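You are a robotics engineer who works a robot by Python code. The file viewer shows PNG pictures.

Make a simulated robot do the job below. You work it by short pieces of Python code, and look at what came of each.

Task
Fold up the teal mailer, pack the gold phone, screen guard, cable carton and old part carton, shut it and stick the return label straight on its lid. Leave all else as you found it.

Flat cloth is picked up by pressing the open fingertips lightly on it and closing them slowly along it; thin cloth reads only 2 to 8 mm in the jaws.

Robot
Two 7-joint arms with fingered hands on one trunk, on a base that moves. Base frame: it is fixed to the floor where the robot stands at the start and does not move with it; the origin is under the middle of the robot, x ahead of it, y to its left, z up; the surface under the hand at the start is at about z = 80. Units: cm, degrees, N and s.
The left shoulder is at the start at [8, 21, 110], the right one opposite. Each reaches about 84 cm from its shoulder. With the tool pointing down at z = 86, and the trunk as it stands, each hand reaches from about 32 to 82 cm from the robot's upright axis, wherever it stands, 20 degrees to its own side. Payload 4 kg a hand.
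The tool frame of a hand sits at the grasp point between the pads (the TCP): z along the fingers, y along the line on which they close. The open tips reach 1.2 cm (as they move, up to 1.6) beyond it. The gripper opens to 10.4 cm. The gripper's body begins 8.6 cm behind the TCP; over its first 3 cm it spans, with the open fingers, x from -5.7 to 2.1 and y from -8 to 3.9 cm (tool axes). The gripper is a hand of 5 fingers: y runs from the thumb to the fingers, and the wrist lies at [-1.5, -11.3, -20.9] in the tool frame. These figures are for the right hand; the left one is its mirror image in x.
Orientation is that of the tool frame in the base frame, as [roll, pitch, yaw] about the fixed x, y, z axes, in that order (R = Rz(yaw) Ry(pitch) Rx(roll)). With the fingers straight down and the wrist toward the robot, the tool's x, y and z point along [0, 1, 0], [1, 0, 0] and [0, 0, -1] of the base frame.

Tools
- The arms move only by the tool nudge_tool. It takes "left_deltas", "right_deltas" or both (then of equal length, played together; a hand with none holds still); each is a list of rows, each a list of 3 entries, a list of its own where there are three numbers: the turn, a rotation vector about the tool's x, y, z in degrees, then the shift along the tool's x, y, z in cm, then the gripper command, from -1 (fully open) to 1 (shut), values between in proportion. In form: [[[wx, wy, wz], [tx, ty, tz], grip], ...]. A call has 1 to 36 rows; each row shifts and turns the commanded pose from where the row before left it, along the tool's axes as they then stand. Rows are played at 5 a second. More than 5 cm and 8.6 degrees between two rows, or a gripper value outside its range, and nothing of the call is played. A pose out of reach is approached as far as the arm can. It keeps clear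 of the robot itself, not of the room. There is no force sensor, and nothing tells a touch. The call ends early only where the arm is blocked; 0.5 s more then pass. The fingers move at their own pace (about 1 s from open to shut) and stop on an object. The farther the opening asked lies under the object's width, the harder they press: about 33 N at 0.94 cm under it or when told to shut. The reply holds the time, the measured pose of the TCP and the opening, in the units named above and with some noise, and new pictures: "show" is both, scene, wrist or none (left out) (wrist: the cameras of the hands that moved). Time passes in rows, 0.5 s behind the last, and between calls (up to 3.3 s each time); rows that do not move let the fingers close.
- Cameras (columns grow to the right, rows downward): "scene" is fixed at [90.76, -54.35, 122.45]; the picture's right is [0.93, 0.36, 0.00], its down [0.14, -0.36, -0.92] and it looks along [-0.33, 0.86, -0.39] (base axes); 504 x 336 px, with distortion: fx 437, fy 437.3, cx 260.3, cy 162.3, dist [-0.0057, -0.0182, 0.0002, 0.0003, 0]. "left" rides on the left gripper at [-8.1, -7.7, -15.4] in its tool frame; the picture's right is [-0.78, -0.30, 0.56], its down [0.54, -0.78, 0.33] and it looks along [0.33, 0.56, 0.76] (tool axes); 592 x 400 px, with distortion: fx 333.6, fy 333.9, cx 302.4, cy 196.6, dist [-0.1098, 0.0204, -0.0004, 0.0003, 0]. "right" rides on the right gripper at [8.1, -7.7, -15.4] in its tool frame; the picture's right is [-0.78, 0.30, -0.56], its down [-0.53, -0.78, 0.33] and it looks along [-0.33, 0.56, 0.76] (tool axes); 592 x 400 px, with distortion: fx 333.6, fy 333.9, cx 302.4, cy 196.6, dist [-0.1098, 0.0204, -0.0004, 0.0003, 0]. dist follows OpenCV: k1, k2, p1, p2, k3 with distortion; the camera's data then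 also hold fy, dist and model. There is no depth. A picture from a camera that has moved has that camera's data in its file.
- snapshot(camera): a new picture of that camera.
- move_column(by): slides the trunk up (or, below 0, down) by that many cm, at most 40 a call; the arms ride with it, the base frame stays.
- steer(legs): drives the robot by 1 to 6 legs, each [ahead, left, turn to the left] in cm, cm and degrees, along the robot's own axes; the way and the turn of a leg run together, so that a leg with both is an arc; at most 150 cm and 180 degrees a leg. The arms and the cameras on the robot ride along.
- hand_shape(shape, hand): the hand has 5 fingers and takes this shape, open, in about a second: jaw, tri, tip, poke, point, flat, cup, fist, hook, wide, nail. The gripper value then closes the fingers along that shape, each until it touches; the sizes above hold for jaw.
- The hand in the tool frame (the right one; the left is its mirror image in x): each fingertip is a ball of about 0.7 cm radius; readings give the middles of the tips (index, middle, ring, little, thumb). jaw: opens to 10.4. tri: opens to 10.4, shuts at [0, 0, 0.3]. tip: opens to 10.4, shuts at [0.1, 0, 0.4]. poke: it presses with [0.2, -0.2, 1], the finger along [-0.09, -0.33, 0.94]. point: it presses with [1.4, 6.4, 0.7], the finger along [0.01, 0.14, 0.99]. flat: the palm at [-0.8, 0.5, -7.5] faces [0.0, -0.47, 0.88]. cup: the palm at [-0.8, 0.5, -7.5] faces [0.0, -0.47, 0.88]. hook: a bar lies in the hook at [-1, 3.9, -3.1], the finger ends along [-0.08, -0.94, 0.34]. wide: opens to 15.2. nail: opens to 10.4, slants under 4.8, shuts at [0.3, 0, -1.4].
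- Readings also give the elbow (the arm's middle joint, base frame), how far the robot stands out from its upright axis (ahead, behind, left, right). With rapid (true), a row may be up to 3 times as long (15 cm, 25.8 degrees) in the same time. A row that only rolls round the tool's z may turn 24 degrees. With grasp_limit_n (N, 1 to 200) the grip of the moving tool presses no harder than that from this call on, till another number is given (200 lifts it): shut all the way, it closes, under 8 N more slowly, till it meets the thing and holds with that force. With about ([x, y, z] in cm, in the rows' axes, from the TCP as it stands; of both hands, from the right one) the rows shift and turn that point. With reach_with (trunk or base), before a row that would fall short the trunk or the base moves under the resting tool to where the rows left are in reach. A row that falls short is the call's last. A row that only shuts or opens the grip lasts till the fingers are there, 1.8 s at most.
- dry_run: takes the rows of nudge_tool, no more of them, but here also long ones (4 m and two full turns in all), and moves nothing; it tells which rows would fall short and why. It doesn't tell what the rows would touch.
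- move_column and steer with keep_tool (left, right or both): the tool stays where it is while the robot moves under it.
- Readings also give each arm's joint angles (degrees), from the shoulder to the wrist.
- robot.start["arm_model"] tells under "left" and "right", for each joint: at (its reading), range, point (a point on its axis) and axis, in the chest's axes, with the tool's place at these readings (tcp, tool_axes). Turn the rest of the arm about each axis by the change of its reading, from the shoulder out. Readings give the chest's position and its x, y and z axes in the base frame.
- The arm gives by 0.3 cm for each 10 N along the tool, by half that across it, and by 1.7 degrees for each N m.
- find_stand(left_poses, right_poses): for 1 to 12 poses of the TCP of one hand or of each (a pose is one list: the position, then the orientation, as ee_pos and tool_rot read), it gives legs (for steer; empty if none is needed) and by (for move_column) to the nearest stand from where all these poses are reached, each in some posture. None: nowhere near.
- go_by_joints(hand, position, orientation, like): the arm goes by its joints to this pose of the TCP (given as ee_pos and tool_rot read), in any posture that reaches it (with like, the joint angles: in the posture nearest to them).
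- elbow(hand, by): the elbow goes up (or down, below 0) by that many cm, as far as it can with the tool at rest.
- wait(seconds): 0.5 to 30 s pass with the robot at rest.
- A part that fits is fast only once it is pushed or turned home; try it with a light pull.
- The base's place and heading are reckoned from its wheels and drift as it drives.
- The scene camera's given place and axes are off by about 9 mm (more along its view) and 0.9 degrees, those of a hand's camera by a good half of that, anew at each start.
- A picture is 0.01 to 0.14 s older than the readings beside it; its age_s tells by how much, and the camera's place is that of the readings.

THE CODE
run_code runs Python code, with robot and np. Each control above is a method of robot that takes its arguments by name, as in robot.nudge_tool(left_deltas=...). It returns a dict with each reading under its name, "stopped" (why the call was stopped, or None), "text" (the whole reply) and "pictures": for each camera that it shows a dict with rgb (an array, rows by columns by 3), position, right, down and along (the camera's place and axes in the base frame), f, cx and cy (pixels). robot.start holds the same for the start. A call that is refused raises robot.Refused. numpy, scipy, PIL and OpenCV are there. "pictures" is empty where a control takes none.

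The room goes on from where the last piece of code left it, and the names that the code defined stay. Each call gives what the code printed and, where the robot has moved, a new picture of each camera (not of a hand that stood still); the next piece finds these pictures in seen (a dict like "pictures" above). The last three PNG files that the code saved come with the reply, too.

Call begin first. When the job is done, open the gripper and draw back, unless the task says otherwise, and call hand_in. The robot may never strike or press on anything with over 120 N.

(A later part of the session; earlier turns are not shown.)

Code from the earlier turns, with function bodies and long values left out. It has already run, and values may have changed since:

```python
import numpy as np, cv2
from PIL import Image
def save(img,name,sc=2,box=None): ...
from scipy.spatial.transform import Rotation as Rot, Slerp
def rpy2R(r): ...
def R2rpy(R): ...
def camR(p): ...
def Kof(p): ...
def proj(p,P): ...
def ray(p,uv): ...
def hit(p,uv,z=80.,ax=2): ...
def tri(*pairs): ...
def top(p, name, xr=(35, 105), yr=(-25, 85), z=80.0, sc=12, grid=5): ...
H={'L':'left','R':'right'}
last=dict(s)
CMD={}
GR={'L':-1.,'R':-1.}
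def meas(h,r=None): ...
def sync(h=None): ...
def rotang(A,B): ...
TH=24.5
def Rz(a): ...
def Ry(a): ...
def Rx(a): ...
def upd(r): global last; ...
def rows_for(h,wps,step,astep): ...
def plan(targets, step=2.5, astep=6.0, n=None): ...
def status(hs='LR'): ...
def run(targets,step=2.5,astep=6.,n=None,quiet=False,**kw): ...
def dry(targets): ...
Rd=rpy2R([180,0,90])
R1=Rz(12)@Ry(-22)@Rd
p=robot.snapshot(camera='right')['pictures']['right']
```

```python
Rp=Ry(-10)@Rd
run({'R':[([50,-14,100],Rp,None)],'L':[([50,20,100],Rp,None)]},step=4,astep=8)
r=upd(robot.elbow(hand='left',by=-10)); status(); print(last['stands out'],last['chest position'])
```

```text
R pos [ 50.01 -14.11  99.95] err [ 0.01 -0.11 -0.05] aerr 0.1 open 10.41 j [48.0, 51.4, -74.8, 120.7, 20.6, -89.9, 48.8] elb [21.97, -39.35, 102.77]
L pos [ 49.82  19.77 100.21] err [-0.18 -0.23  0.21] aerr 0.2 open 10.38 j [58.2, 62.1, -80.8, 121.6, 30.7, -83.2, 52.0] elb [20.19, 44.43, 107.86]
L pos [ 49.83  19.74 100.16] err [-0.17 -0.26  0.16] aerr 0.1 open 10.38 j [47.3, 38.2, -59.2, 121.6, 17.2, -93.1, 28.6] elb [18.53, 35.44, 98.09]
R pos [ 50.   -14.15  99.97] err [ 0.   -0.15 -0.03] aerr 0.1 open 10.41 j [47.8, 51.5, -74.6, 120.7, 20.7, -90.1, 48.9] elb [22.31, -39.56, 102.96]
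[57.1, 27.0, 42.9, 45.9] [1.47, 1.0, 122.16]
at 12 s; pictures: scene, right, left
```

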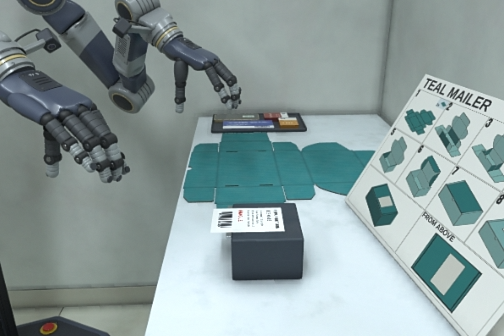

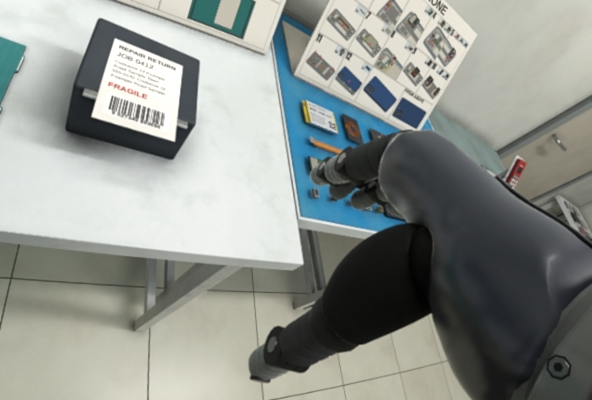

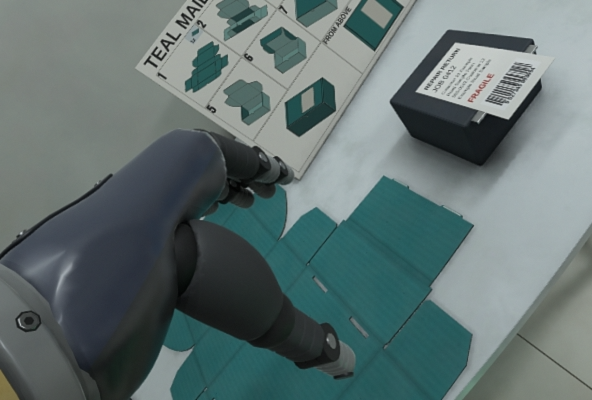

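```python
r=upd(robot.steer(legs=[[0,0,24.4]])); print(r['text'])
TT=Rz(TH)
def meas(h,r=None):
    r=r or last
    return TT.T@np.array(r[H[h]+'_ee_pos'],float),TT.T@rpy2R(r[H[h]+'_tool_rot'])
def toT(p):
    q=dict(p)
    for k in('position','right','down','along'): q[k]=TT.T@np.array(p[k],float)
    return q
def tips(h,r=None):
    r=r or last
    p,R=meas(h,r); return p+np.array(r[H[h]+'_fingertips'])@R.T
def status(hs='LR'):
    for h in hs:
        p,R=meas(h)
        print(h,'pos',np.round(p,2),'err',np.round(p-CMD[h][0],2),'aerr %.1f'%rotang(R,CMD[h][1]),'open',last[H[h]+'_opening'],'j',np.round(last[H[h]+'_joint angles']).astype(int).tolist(),'elb',np.round(TT.T@np.array(last[H[h]+'_elbow'])))
def snap(c): return toT(robot.snapshot(camera={'L':'left','R':'right','S':'scene'}[c])['pictures'][{'L':'left','R':'right','S':'scene'}[c]])
sync(); status()
```

```text
clock: 13.3
left_ee_pos: [37.51, 38.3, 100.27]
left_tool_rot: [170.0, 0.0, 114.1]
left_opening: 10.38
left_shape: jaw
left_fingertips: [[-0.59, 5.75, 0.28], [1.11, 5.84, 0.51], [2.8, 6.03, -0.04], [4.3, 5.76, -1.91], [0.0, -5.89, 0.16]]
left_joint angles: [50.0, 36.9, -59.4, 123.7, 17.9, -93.0, 27.2]
left_elbow: [1.59, 39.56, 97.39]
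right_ee_pos: [51.38, 7.5, 99.88]
right_tool_rot: [169.7, -0.2, 113.9]
right_opening: 10.41
right_shape: jaw
right_fingertips: [[0.58, 5.85, 0.24], [-1.1, 5.88, 0.39], [-2.75, 6.04, -0.04], [-4.34, 5.69, -1.94], [0.01, -5.93, 0.21]]
right_joint angles: [46.5, 51.7, -75.1, 122.4, 19.5, -92.3, 50.4]
right_elbow: [36.34, -26.39, 103.13]
trunk travel left (down, up): [-59.5, 24.5]
robot x, y, heading: [-0.06, 0.2, 23.8]
stands out: [57.1, 26.9, 42.1, 46.6]
chest position: [2.2, 0.89, 122.18]
chest axes: [[0.9121, 0.4095, -0.0203], [-0.4096, 0.9123, 0.0005], [0.0187, 0.0079, 0.9998]]
L pos [ 50.02  19.3  100.27] err [0. 0. 0.] aerr 0.0 open 10.38 j [50, 37, -59, 124, 18, -93, 27] elb [18. 35. 97.]
R pos [ 49.86 -14.48  99.88] err [0. 0. 0.] aerr 0.0 open 10.41 j [46, 52, -75, 122, 20, -92, 50] elb [ 22. -39. 103.]
at 13 s; pictures: scene, right, left
```

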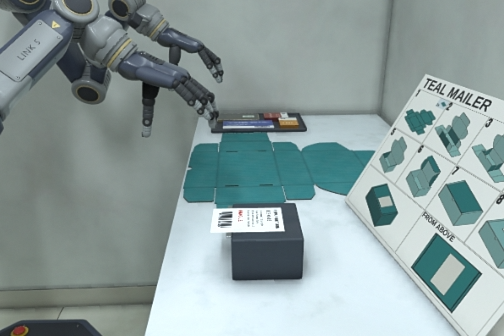

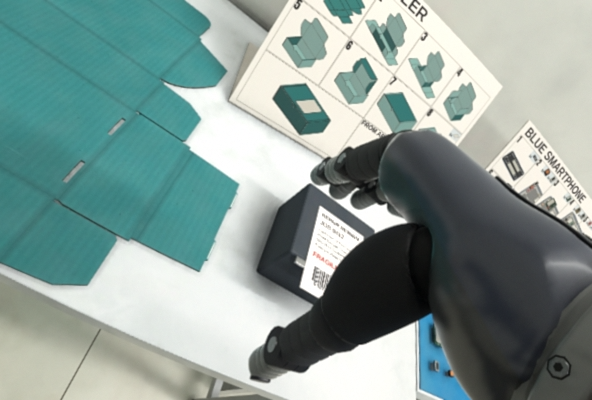

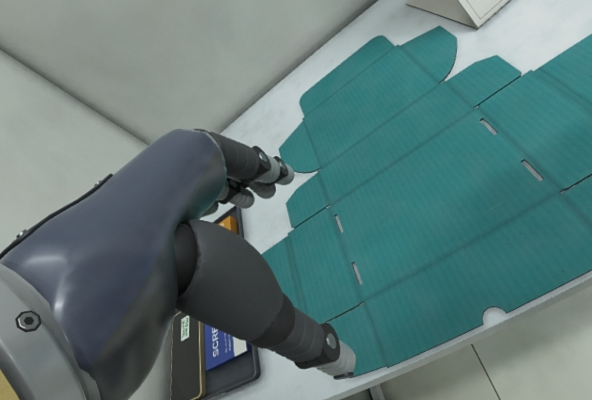

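```python
CAL=[]
def grab(h):
    p=snap(h); p['h']=h; p['tp'],p['tR']=meas(h); return p
def ori(yaw=0,pitch=0,roll=0): return Rz(yaw)@Ry(-pitch)@Rx(roll)@Rd
CAL+= [grab('L'),grab('R')]
for (lp,lo),(rp,ro) in [(([58,30,103],ori(-15,0)),([58,0,103],ori(15,0))),
                       (([70,34,100],ori(15,10)),([68,10,100],ori(30,5))),
                       (([56,36,96],ori(20,5)),([52,8,97],ori(40,0))),
                       ]:
    print(dry({'L':[(lp,lo,None)],'R':[(rp,ro,None)]}).split('\n')[0])
    run({'L':[(lp,lo,None)],'R':[(rp,ro,None)]},step=4,astep=8); upd(robot.wait(seconds=0.5))
    CAL+= [grab('L'),grab('R')]
def mosaic(ims,name,cols=2,sc=1):
    ims=[cv2.resize(i,None,fx=sc,fy=sc,interpolation=cv2.INTER_CUBIC) if sc!=1 else i for i in ims]
    h=max(i.shape[0] for i in ims);w=max(i.shape[1] for i in ims);rows=(len(ims)+cols-1)//cols
    M=np.zeros((rows*h,cols*w,3),np.uint8)
    for k,i in enumerate(ims): M[(k//cols)*h:(k//cols)*h+i.shape[0],(k%cols)*w:(k%cols)*w+i.shape[1]]=i
    Image.fromarray(M).save(name)
mosaic([p['rgb'] for p in CAL[2:]],'a.png')
```

```text
every row is in reach
L pos [ 57.95  30.41 102.84] err [-0.05  0.41 -0.16] aerr 0.5 open 10.38 j [50, 58, -44, 91, 50, -90, -2] elb [ 23.  41. 105.]
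R pos [ 57.84   0.18 103.03] err [-0.16  0.18  0.03] aerr 0.4 open 10.41 j [13, 70, -62, 88, 39, -88, 43] elb [ 35. -29. 111.]
every row is in reach
L pos [69.96 34.21 99.92] err [-0.04  0.21 -0.08] aerr 0.2 open 10.38 j [39, 59, -45, 73, 23, -71, 24] elb [ 27.  38. 105.]
R pos [ 67.95  10.07 100.1 ] err [-0.05  0.07  0.1 ] aerr 0.5 open 10.42 j [-5, 75, -59, 51, 44, -62, 19] elb [ 37. -20. 113.]
every row is in reach
L pos [55.74 36.2  96.04] err [-0.26  0.2   0.04] aerr 0.4 open 10.38 j [58, 41, -51, 101, 18, -84, 24] elb [17. 38. 98.]
R pos [52.17  8.06 97.08] err [0.17 0.06 0.08] aerr 0.2 open 10.42 j [9, 62, -67, 89, 42, -77, 27] elb [ 33. -27. 107.]
at 21 s; pictures: scene, right, left, a.png
```

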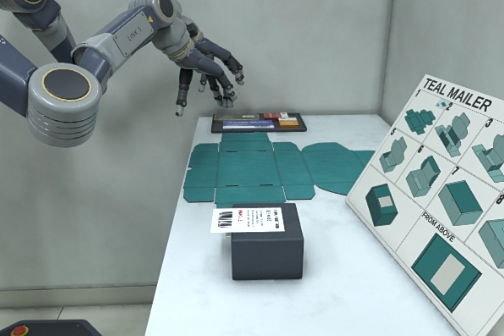

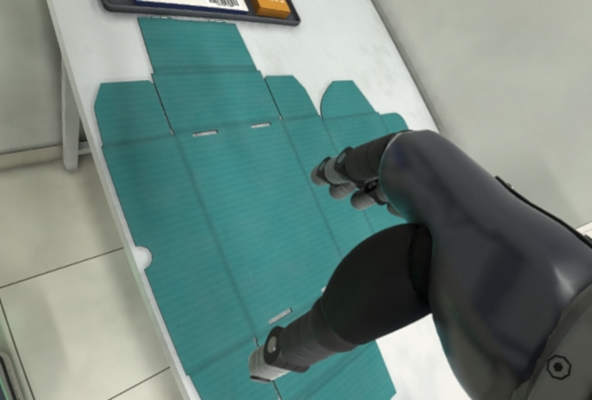

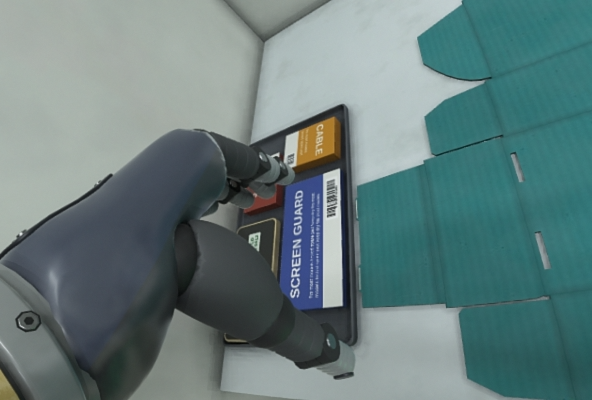

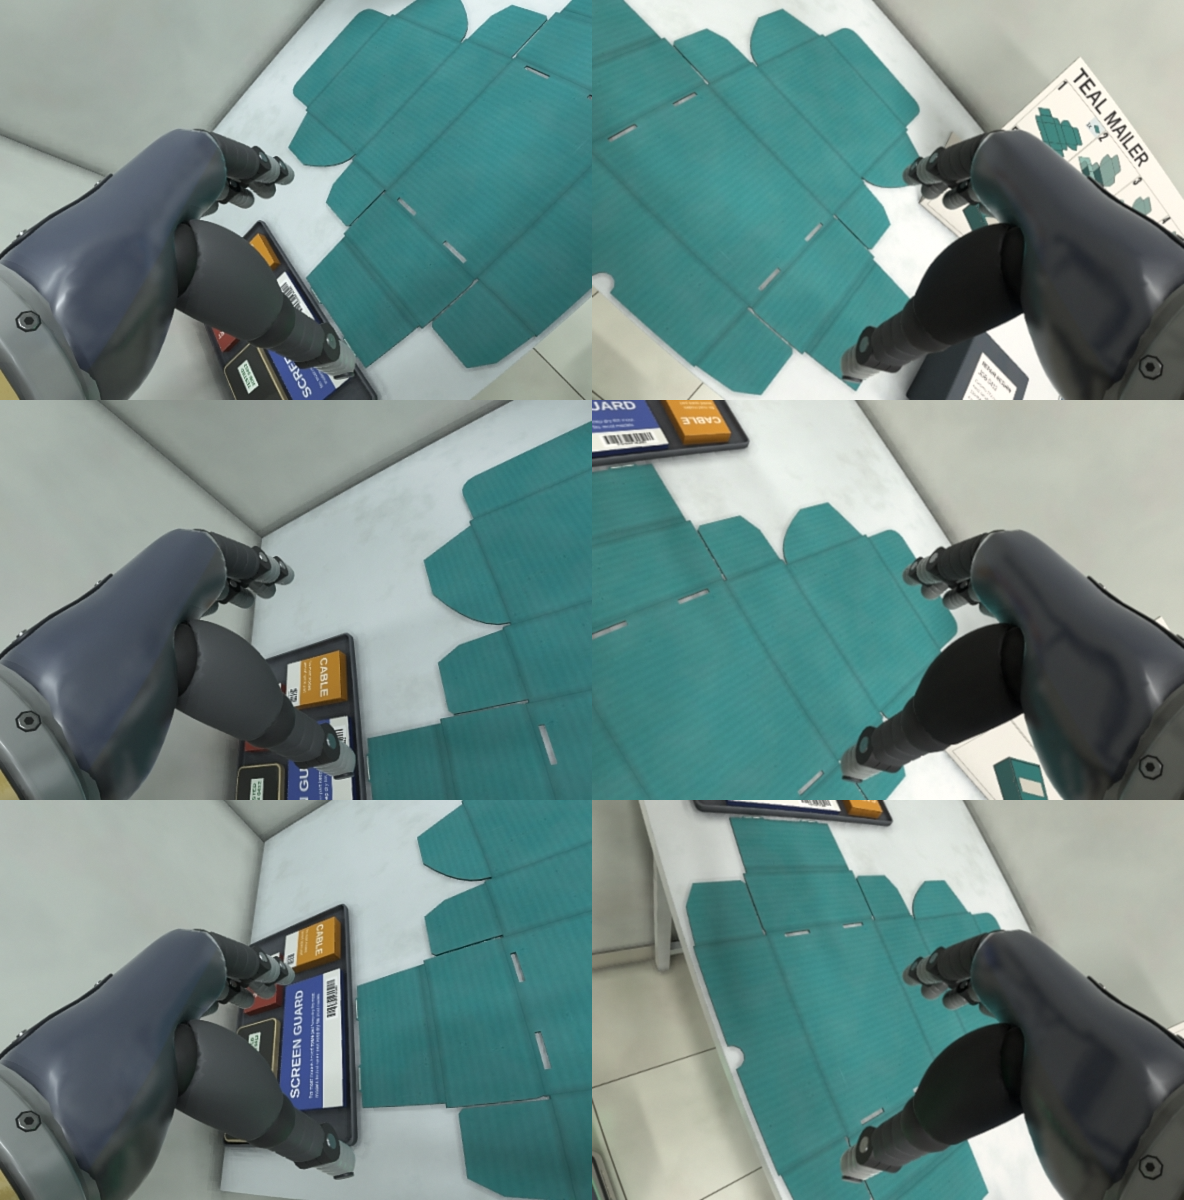

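```python
run({'L':[([45,30,100],ori(0,5),None)]},step=4,astep=8)
run({'R':[([62,6,97],ori(50,0),None)]},step=4,astep=8); upd(robot.wait(seconds=0.5))
CAL+= [grab('L'),grab('R')]
from scipy.spatial import cKDTree
from scipy.optimize import least_squares
def tealmap(rgb):
    f=rgb.astype(np.float32); return (f[...,1]-f[...,0])
def handmask(h):
    m=np.zeros((400,592),np.uint8)
    poly=np.array([(305,165),(345,140),(400,122),(440,125),(592,215),(592,400),(440,400),(425,340),(310,378),(255,390),(242,355),(320,285),(345,240),(375,222),(345,212),(312,190)])
    if h=='L': poly=poly.copy(); poly[:,0]=604-poly[:,0]; poly[poly[:,0]<15,0]=0
    cv2.fillPoly(m,[poly],1); return cv2.dilate(m,np.ones((9,9),np.uint8))>0
def boundary(p):
    t=tealmap(p['rgb']); t=cv2.GaussianBlur(t,(0,0),0.6)
    ref=np.median(t[t>30]); T=cv2.resize(t,None,fx=4,fy=4,interpolation=cv2.INTER_CUBIC)
    m=(T>ref*0.5).astype(np.uint8); m=cv2.morphologyEx(m,cv2.MORPH_CLOSE,np.ones((13,13),np.uint8))
    cs,_=cv2.findContours(m,cv2.RETR_EXTERNAL,cv2.CHAIN_APPROX_NONE)
    cs=[c for c in cs if cv2.contourArea(c)>16*2500]
    u=(np.concatenate(cs)[:,0,:]+0.5)/4-0.5
    hh,ww=t.shape
    ok=(u[:,0]>4)&(u[:,0]<ww-5)&(u[:,1]>4)&(u[:,1]<hh-5)
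    if p['h']!='S': ok&=~handmask(p['h'])[np.clip(u[:,1].astype(int),0,hh-1),np.clip(u[:,0].astype(int),0,ww-1)]
    return u[ok][::4]
pS=snap('S');pS['h']='S'
VW=CAL+[pS]
BD=[boundary(p) for p in VW]
def corr(p,c):
    q=dict(p); Rc=camR(p).T
    q['position']=p['position']+Rc@c[:3]; R2=Rc@Rot.from_rotvec(np.radians(c[3:6])).as_matrix()
    q['right'],q['down'],q['along']=R2[:,0],R2[:,1],R2[:,2]; return q
im=np.full((900,1200,3),255,np.uint8)
for p,b in zip(VW,BD):
    X=hit(p,b,80.2)
    for x in X:
        cv2.circle(im,(int((50-x[1])*15),int((105-x[0])*15)),1,{'L':(255,0,0),'R':(0,0,255),'S':(0,160,0)}[p['h']],-1)
Image.fromarray(im).save('a.png')
```

```text
L pos [44.93 30.2  99.94] err [-0.07  0.2  -0.06] aerr 0.4 open 10.38 j [72, 33, -52, 126, 35, -97, 7] elb [12. 36. 96.]
R pos [62.05  5.98 96.97] err [ 0.05 -0.02 -0.03] aerr 0.2 open 10.42 j [6, 69, -60, 64, 58, -67, -3] elb [ 35. -26. 110.]
at 24 s; pictures: scene, right, left, a.png
```

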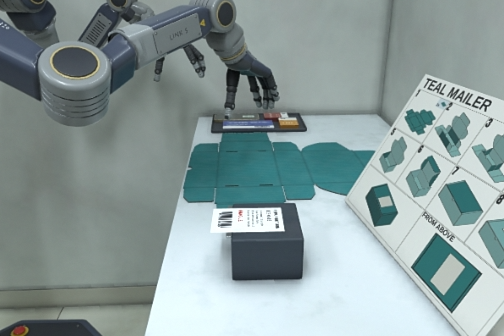

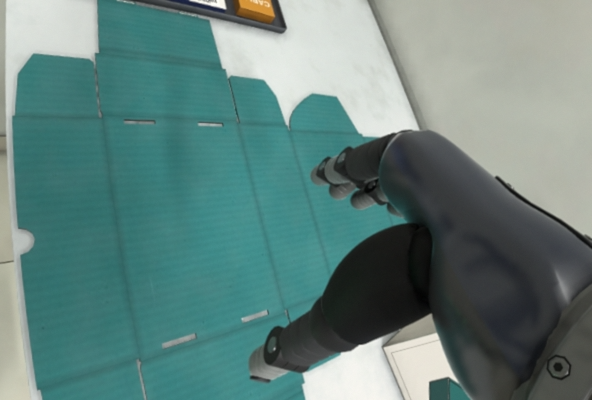

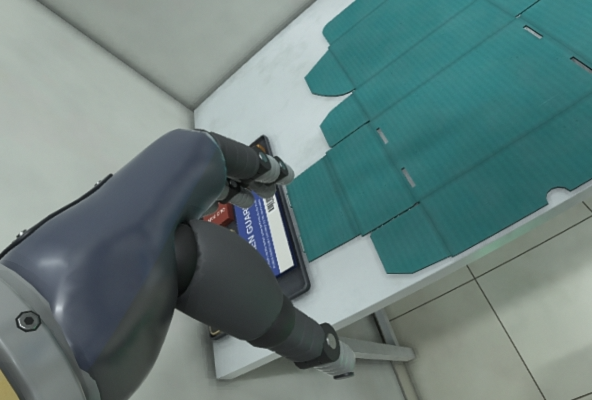

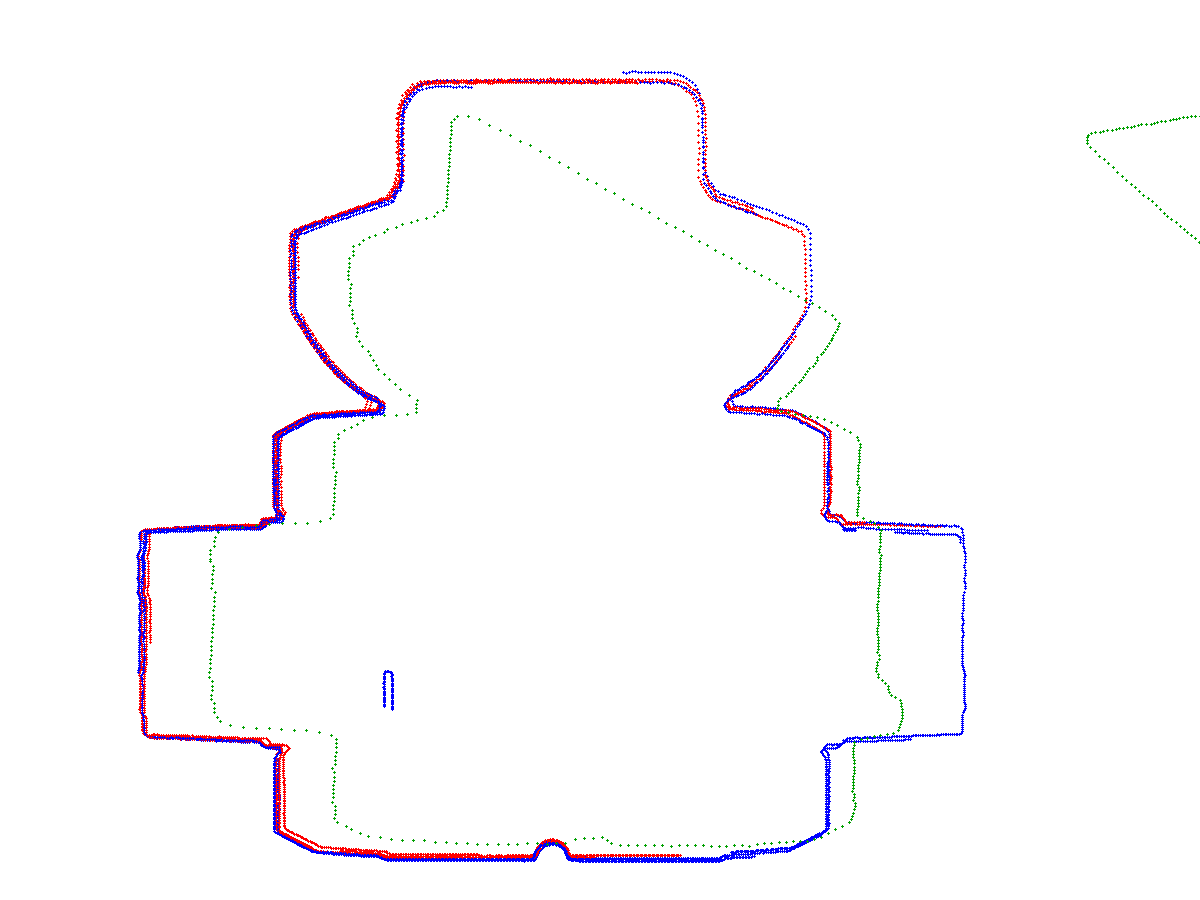

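```python
def normals(X):
    t=cKDTree(X[:,:2]); _,i=t.query(X[:,:2],k=9); Y=X[i][:,:,:2]; Y=Y-Y.mean(1,keepdims=True)
    w,v=np.linalg.eigh(np.einsum('nki,nkj->nij',Y,Y)); return v[:,:,0]
c=np.zeros(13)
def pts(c):
    return [hit(corr(p,c[0:6] if p['h']=='L' else c[6:12]),b,80.2+c[12]) for p,b in zip(VW[:-1],BD[:-1])]
for it in range(5):
    X=pts(c); M=[]
    for j in range(len(X)):
        t=cKDTree(X[j][:,:2]); nj=normals(X[j])
        for i in range(len(X)):
            if i==j: continue
            d,k=t.query(X[i][::5,:2]); ok=d<(0.7 if it<2 else 0.4)
            M.append((i,j,np.arange(len(X[i]))[::5][ok],k[ok],nj[k[ok]]))
    def res(c):
        X=pts(c); r=[((X[i][a,:2]-X[j][b,:2])*n).sum(1)/0.1/8 for i,j,a,b,n in M]
        return np.concatenate(r+[c[[0,1,2,6,7,8]]/0.35,c[[3,4,5,9,10,11]]/0.35,[c[12]/0.4]])
    o=least_squares(res,c); c=o.x
print(np.round(c,2),np.std(o.fun[:-13])*0.8)
CC={'L':c[:6],'R':c[6:12]}; ZB=80.2+c[12]
X=np.concatenate(pts(c)); nn=normals(X); t=cKDTree(X[:,:2])
b=BD[-1]; ok=(b[:,0]<345)&~((b[:,1]>200)&(b[:,0]>214)&(b[:,0]<290)); b=b[ok]
cs=np.zeros(6)
for it in range(10):
    Y=hit(corr(pS,cs),b,ZB); d,k=t.query(Y[:,:2]); ok=d<max(5-it,1.0)
    def res(cs):
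        Y=hit(corr(pS,cs),b[ok],ZB); return np.r_[((Y[:,:2]-X[k[ok],:2])*nn[k[ok]]).sum(1)/0.3/3,cs[:3]/0.9,cs[3:]/0.7]
    o=least_squares(res,cs); cs=o.x
print(np.round(cs,2),np.std(o.fun[:-6])*0.9); CC['S']=cs
def grab(h):
    p=corr(snap(h),CC[h]); p['h']=h
    if h!='S': p['tp'],p['tR']=meas(h)
    return p
VC=[corr(p,CC[p['h']]) for p in VW]
def multi_top(views,name,z,xr,yr,sc):
    acc=None
    H_=int((xr[1]-xr[0])*sc);W=int((yr[1]-yr[0])*sc)
    xs=xr[1]-np.arange(H_)/sc; ys=yr[1]-np.arange(W)/sc; Xg,Yg=np.meshgrid(xs,ys,indexing='ij'); P=np.stack([Xg,Yg,np.full_like(Xg,z)],-1)
    acc=np.zeros((H_,W,3));ws=np.zeros((H_,W))+1e-30
    for p in views:
        u=proj(p,P).reshape(H_,W,2).astype(np.float32)
        im=cv2.remap(p['rgb'],u[...,0],u[...,1],cv2.INTER_CUBIC).astype(float)
        m=cv2.remap((~handmask(p['h'])).astype(np.float32),u[...,0],u[...,1],cv2.INTER_NEAREST)
        d=np.linalg.norm(P-p['position'],axis=2); w=m*(30/d)**12
        acc+=im*w[...,None];ws+=w
    im=(acc/ws[...,None]).clip(0,255).astype(np.uint8); ov=im.copy()
    for x in range(int(np.ceil(xr[0]/5)*5),int(xr[1])+1,5):
        r=int(round((xr[1]-x)*sc));cv2.line(ov,(0,r),(W,r),(255,255,0),1);[cv2.putText(q,str(x),(2,r-2),0,0.5,(255,0,0),1) for q in(im,ov)]
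    for y in range(int(np.ceil(yr[0]/5)*5),int(yr[1])+1,5):
        cc=int(round((yr[1]-y)*sc));cv2.line(ov,(cc,0),(cc,H_),(255,255,0),1);[cv2.putText(q,str(y),(cc+2,14),0,0.5,(255,0,0),1) for q in(im,ov)]
    Image.fromarray(cv2.addWeighted(im,0.75,ov,0.25,0)).save(name)
multi_top(VC[:-1],'a.png',ZB,(45,110),(-20,60),20)
```

```text
[ 0.29  0.58 -0.16  0.07  0.24  0.14 -0.35  0.01 -0.04 -0.4  -0.07 -0.46
 -0.36] 0.12442818998623476
[-0.07  0.03 -1.03  0.41 -0.4  -0.03] 0.10701908596778699
at 24 s; pictures: a.png
```

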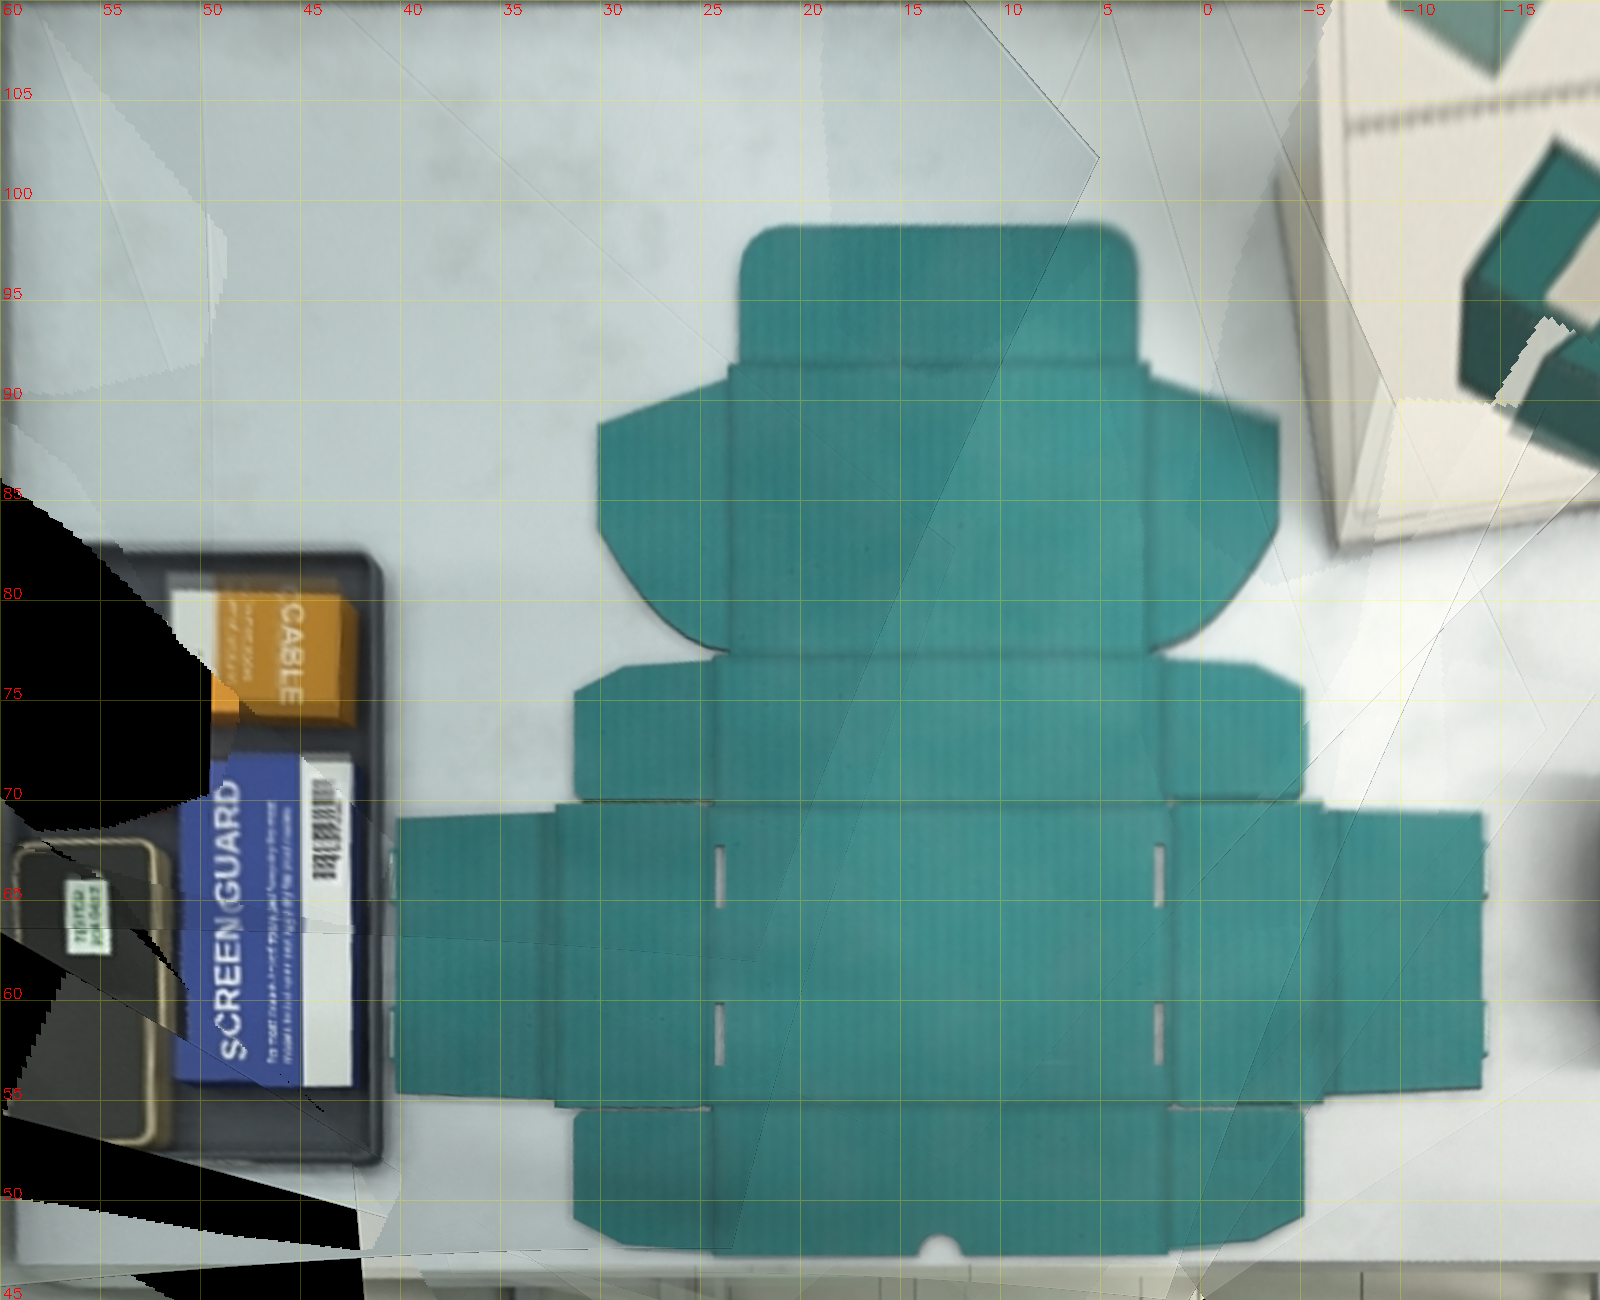

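```python
run({'R':[([62,-5,104],ori(20,0),None),([66,-22,102],ori(0,0),None)]},step=4,astep=8)
SH={}; ims=[];ims2=[]
def shape(h,name):
    r=upd(robot.hand_shape(shape=name,hand=H[h])); GR[h]=-1.; return r
def grip(h,g,n=1,**kw):
    return run({h:[(None,None,g)]},quiet=True,n=n,**kw)
for nm in ['jaw','nail','poke','point','flat','hook']:
    shape('R',nm); SH[nm]={}
    for g in(-1,0,1):
        if g>-1: grip('R',g); upd(robot.wait(seconds=0.5))
        SH[nm][g]=(last['right_fingertips'],last['right_opening']); print(nm,g,SH[nm][g])
        if g!=0:
            q=grab('S'); im=q['rgb'][0:200,40:340].copy(); cv2.putText(im,nm+str(g),(5,190),0,0.6,(255,0,0),2); ims.append(im)
mosaic(ims,'a.png',cols=4,sc=1.4); status('R')
```

```text
R pos [ 65.99 -21.93 102.14] err [-0.01  0.07  0.14] aerr 0.1 open 10.42 j [35, 70, -58, 77, 42, -80, 27] elb [ 30. -38. 111.]
jaw -1 ([[0.58, 5.85, 0.24], [-1.1, 5.88, 0.39], [-2.75, 6.04, -0.04], [-4.34, 5.69, -1.94], [0.01, -5.93, 0.21]], 10.42)
jaw 0 ([[0.57, 3.26, 0.35], [-1.1, 3.26, 0.43], [-2.67, 3.36, 0.06], [-4.22, 3.55, -1.21], [-0.02, -3.42, 0.26]], 5.11)
jaw 1 ([[0.52, 0.33, 0.34], [-0.97, 0.19, 0.27], [-2.71, 0.34, 0.07], [-4.39, 0.69, -1.28], [-0.11, 0.05, -0.05]], 0.0)
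nail -1 ([[0.07, 5.37, 0.44], [-0.9, -0.5, -4.52], [-2.47, -0.78, -5.41], [-3.55, -0.97, -5.68], [-0.16, -5.44, 0.31]], 9.17)
nail 0 ([[0.01, 3.28, -0.98], [-0.87, -0.45, -4.78], [-2.55, -0.66, -5.5], [-3.7, -0.79, -6.29], [-0.02, -3.44, -1.13]], 5.14)
nail 1 ([[0.42, 0.36, -1.42], [-0.95, -0.4, -5.17], [-2.51, -0.76, -6.04], [-3.62, -0.75, -6.6], [0.19, -0.68, -1.48]], 0.03)
poke -1 ([[0.23, 0.23, 0.34], [-0.85, -0.31, -4.22], [-2.48, -0.67, -4.9], [-3.78, -0.82, -5.44], [0.98, 0.16, -3.86]], 0.03)
poke 0 ([[0.19, -0.02, 0.4], [-0.91, -0.49, -4.64], [-2.46, -0.79, -5.46], [-3.77, -0.81, -6.19], [0.66, -0.24, -4.1]], 0.03)
poke 1 ([[0.19, -0.02, 0.4], [-0.91, -0.49, -4.64], [-2.46, -0.79, -5.46], [-3.77, -0.81, -6.19], [0.66, -0.24, -4.1]], 0.03)
point -1 ([[1.44, 6.47, -0.07], [-1.01, -0.61, -5.5], [-2.51, -1.1, -5.72], [-3.81, -1.1, -6.04], [1.85, 3.2, -2.73]], 0.03)
point 0 ([[1.4, 6.29, 0.06], [-0.92, -0.68, -5.79], [-2.46, -0.89, -6.32], [-3.66, -0.99, -6.62], [1.79, 3.14, -2.68]], 0.03)
point 1 ([[1.4, 6.29, 0.06], [-0.92, -0.68, -5.79], [-2.46, -0.89, -6.32], [-3.66, -0.99, -6.62], [1.79, 3.14, -2.68]], 0.03)
flat -1 ([[1.05, 9.39, -2.17], [-1.05, 9.81, -1.19], [-3.25, 8.78, -1.49], [-5.67, 6.81, -2.96], [4.18, 5.52, -4.72]], 9.6)
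flat 0 ([[1.06, 9.62, -2.47], [-1.1, 10.59, -1.91], [-3.2, 9.72, -2.37], [-5.51, 7.58, -3.59], [4.0, 5.7, -4.61]], 0.0)
flat 1 ([[1.06, 9.62, -2.47], [-1.1, 10.59, -1.91], [-3.2, 9.72, -2.37], [-5.51, 7.58, -3.59], [4.0, 5.7, -4.61]], 0.0)
hook -1 ([[0.81, 3.71, -1.37], [-1.0, 4.07, -0.86], [-2.78, 3.38, -1.41], [-4.8, 2.61, -2.83], [4.73, 5.11, -4.31]], 4.0)
hook 0 ([[0.7, 1.02, -3.33], [-0.94, 1.22, -2.96], [-2.83, 0.83, -3.31], [-4.36, 0.37, -4.55], [4.94, 4.85, -4.2]], 1.98)
hook 1 ([[0.77, 0.35, -5.83], [-1.0, 0.24, -5.72], [-2.73, -0.15, -5.89], [-4.38, -0.19, -6.3], [4.0, 5.24, -4.37]], 0.05)
R pos [ 66.06 -21.92 102.06] err [0.06 0.08 0.06] aerr 0.1 open 0.05 j [35, 70, -58, 77, 42, -80, 27] elb [ 30. -38. 111.]
at 69 s; pictures: scene, right, a.png
```

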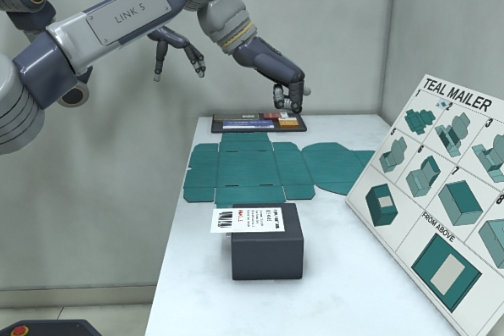

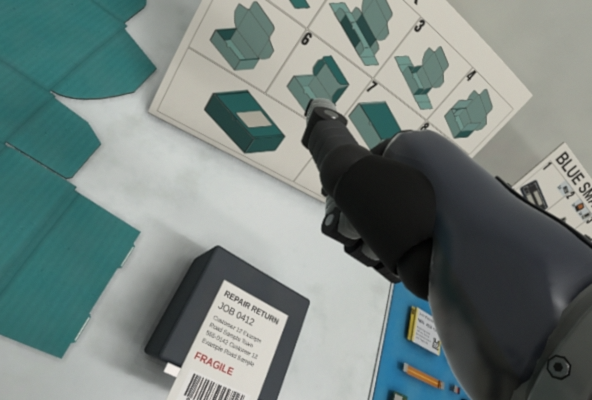

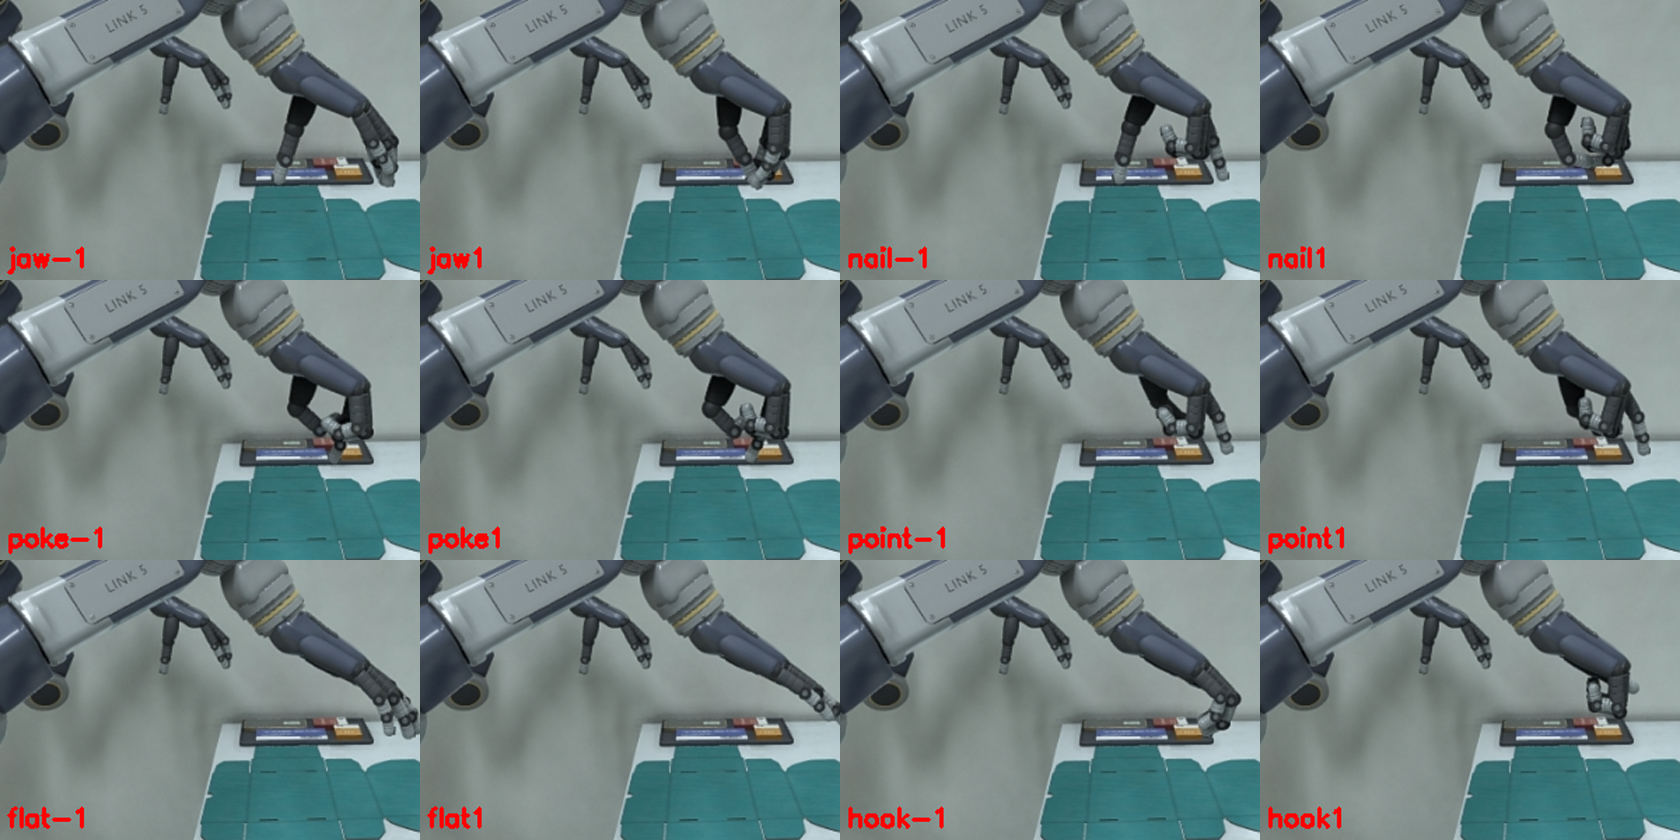

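```python
shape('R','nail')
run({'L':[([50,20,100],ori(-30,10),None)],'R':[([62,-3,102],ori(10,0),-0.4)]},step=4,astep=8)
q=grab('L'); print(proj(q,tips('R'))); save(q['rgb'],'a.png',2)
```

```text
L pos [49.96 20.28 99.79] err [-0.04  0.28 -0.21] aerr 0.4 open 10.38 j [60, 38, -54, 116, 50, -85, -8] elb [16. 37. 98.]
R pos [ 61.9   -2.8  102.07] err [-0.1   0.2   0.07] aerr 0.2 open 7.14 j [14, 71, -62, 80, 38, -85, 41] elb [ 34. -30. 111.]
[[ 327.18678665  -24.95096523]
 [ 337.48924783 -103.24166931]
 [ 344.11703825 -125.06108463]
 [ 344.53080524 -142.30072959]
 [ 402.24080606  -55.61344402]]
at 73 s; pictures: scene, right, left, a.png
```

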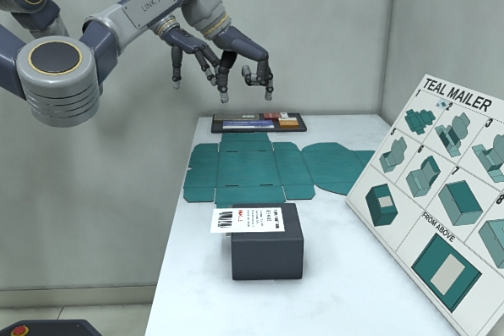

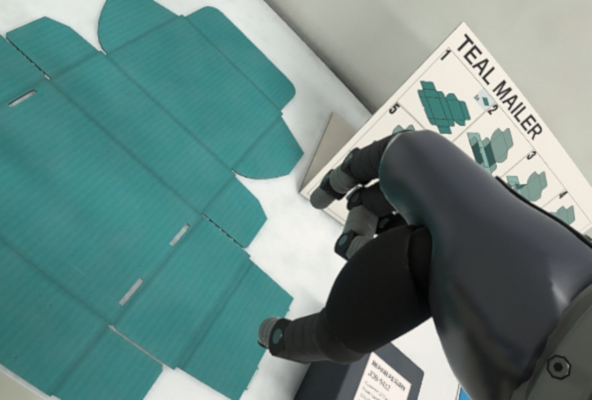

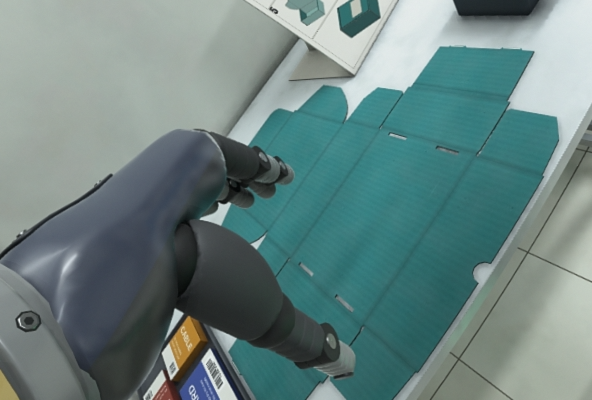

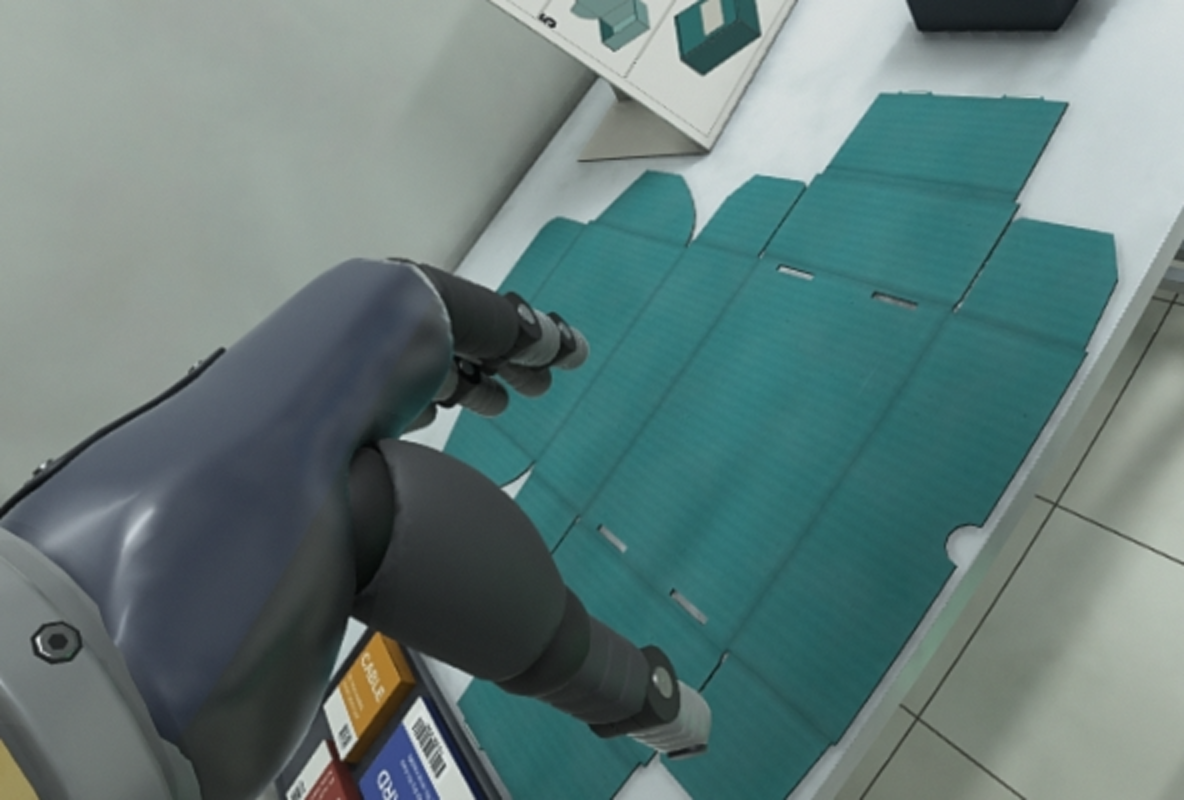

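```python
run({'L':[([52,17,100],ori(-40,22),None)],'R':[([60,0,92],ori(10,0),-0.4)]},step=4,astep=8)
ims=[]
for g in(-0.4,0.1,0.6):
    grip('R',g); upd(robot.wait(seconds=0.5)); print(g,last['right_fingertips'],last['right_opening'])
    q=grab('L'); u=proj(q,meas('R')[0])[0].astype(int); print(u)
    x0=max(0,u[0]-110);y0=max(0,u[1]-110); ims.append(q['rgb'][y0:y0+170,x0:x0+220])
    q=grab('R'); ims.append(q['rgb'][160:360,230:430])
mosaic(ims,'a.png',cols=2,sc=3)
```

```text
L pos [51.96 17.3  99.93] err [-0.04  0.3  -0.07] aerr 0.3 open 10.38 j [61, 32, -53, 112, 60, -73, -26] elb [14. 35. 96.]
R pos [5.986e+01 5.000e-02 9.215e+01] err [-0.14  0.05  0.15] aerr 0.2 open 7.14 j [13, 60, -70, 80, 28, -76, 48] elb [ 32. -29. 106.]
-0.4 [[0.09, 4.28, 0.44], [-0.92, -0.38, -4.76], [-2.52, -0.68, -5.47], [-3.54, -0.7, -6.26], [0.15, -4.37, 0.24]] 7.14
[396 128]
0.1 [[0.08, 2.97, -1.39], [-0.89, -0.32, -4.7], [-2.52, -0.68, -5.47], [-3.54, -0.7, -6.26], [0.08, -3.11, -1.45]] 4.65
[396 128]
0.6 [[0.19, 1.79, -1.44], [-0.93, -0.35, -4.72], [-2.41, -0.71, -5.51], [-3.54, -0.7, -6.26], [0.22, -1.74, -1.51]] 2.01
[396 128]
at 80 s; pictures: scene, right, left, a.png
```

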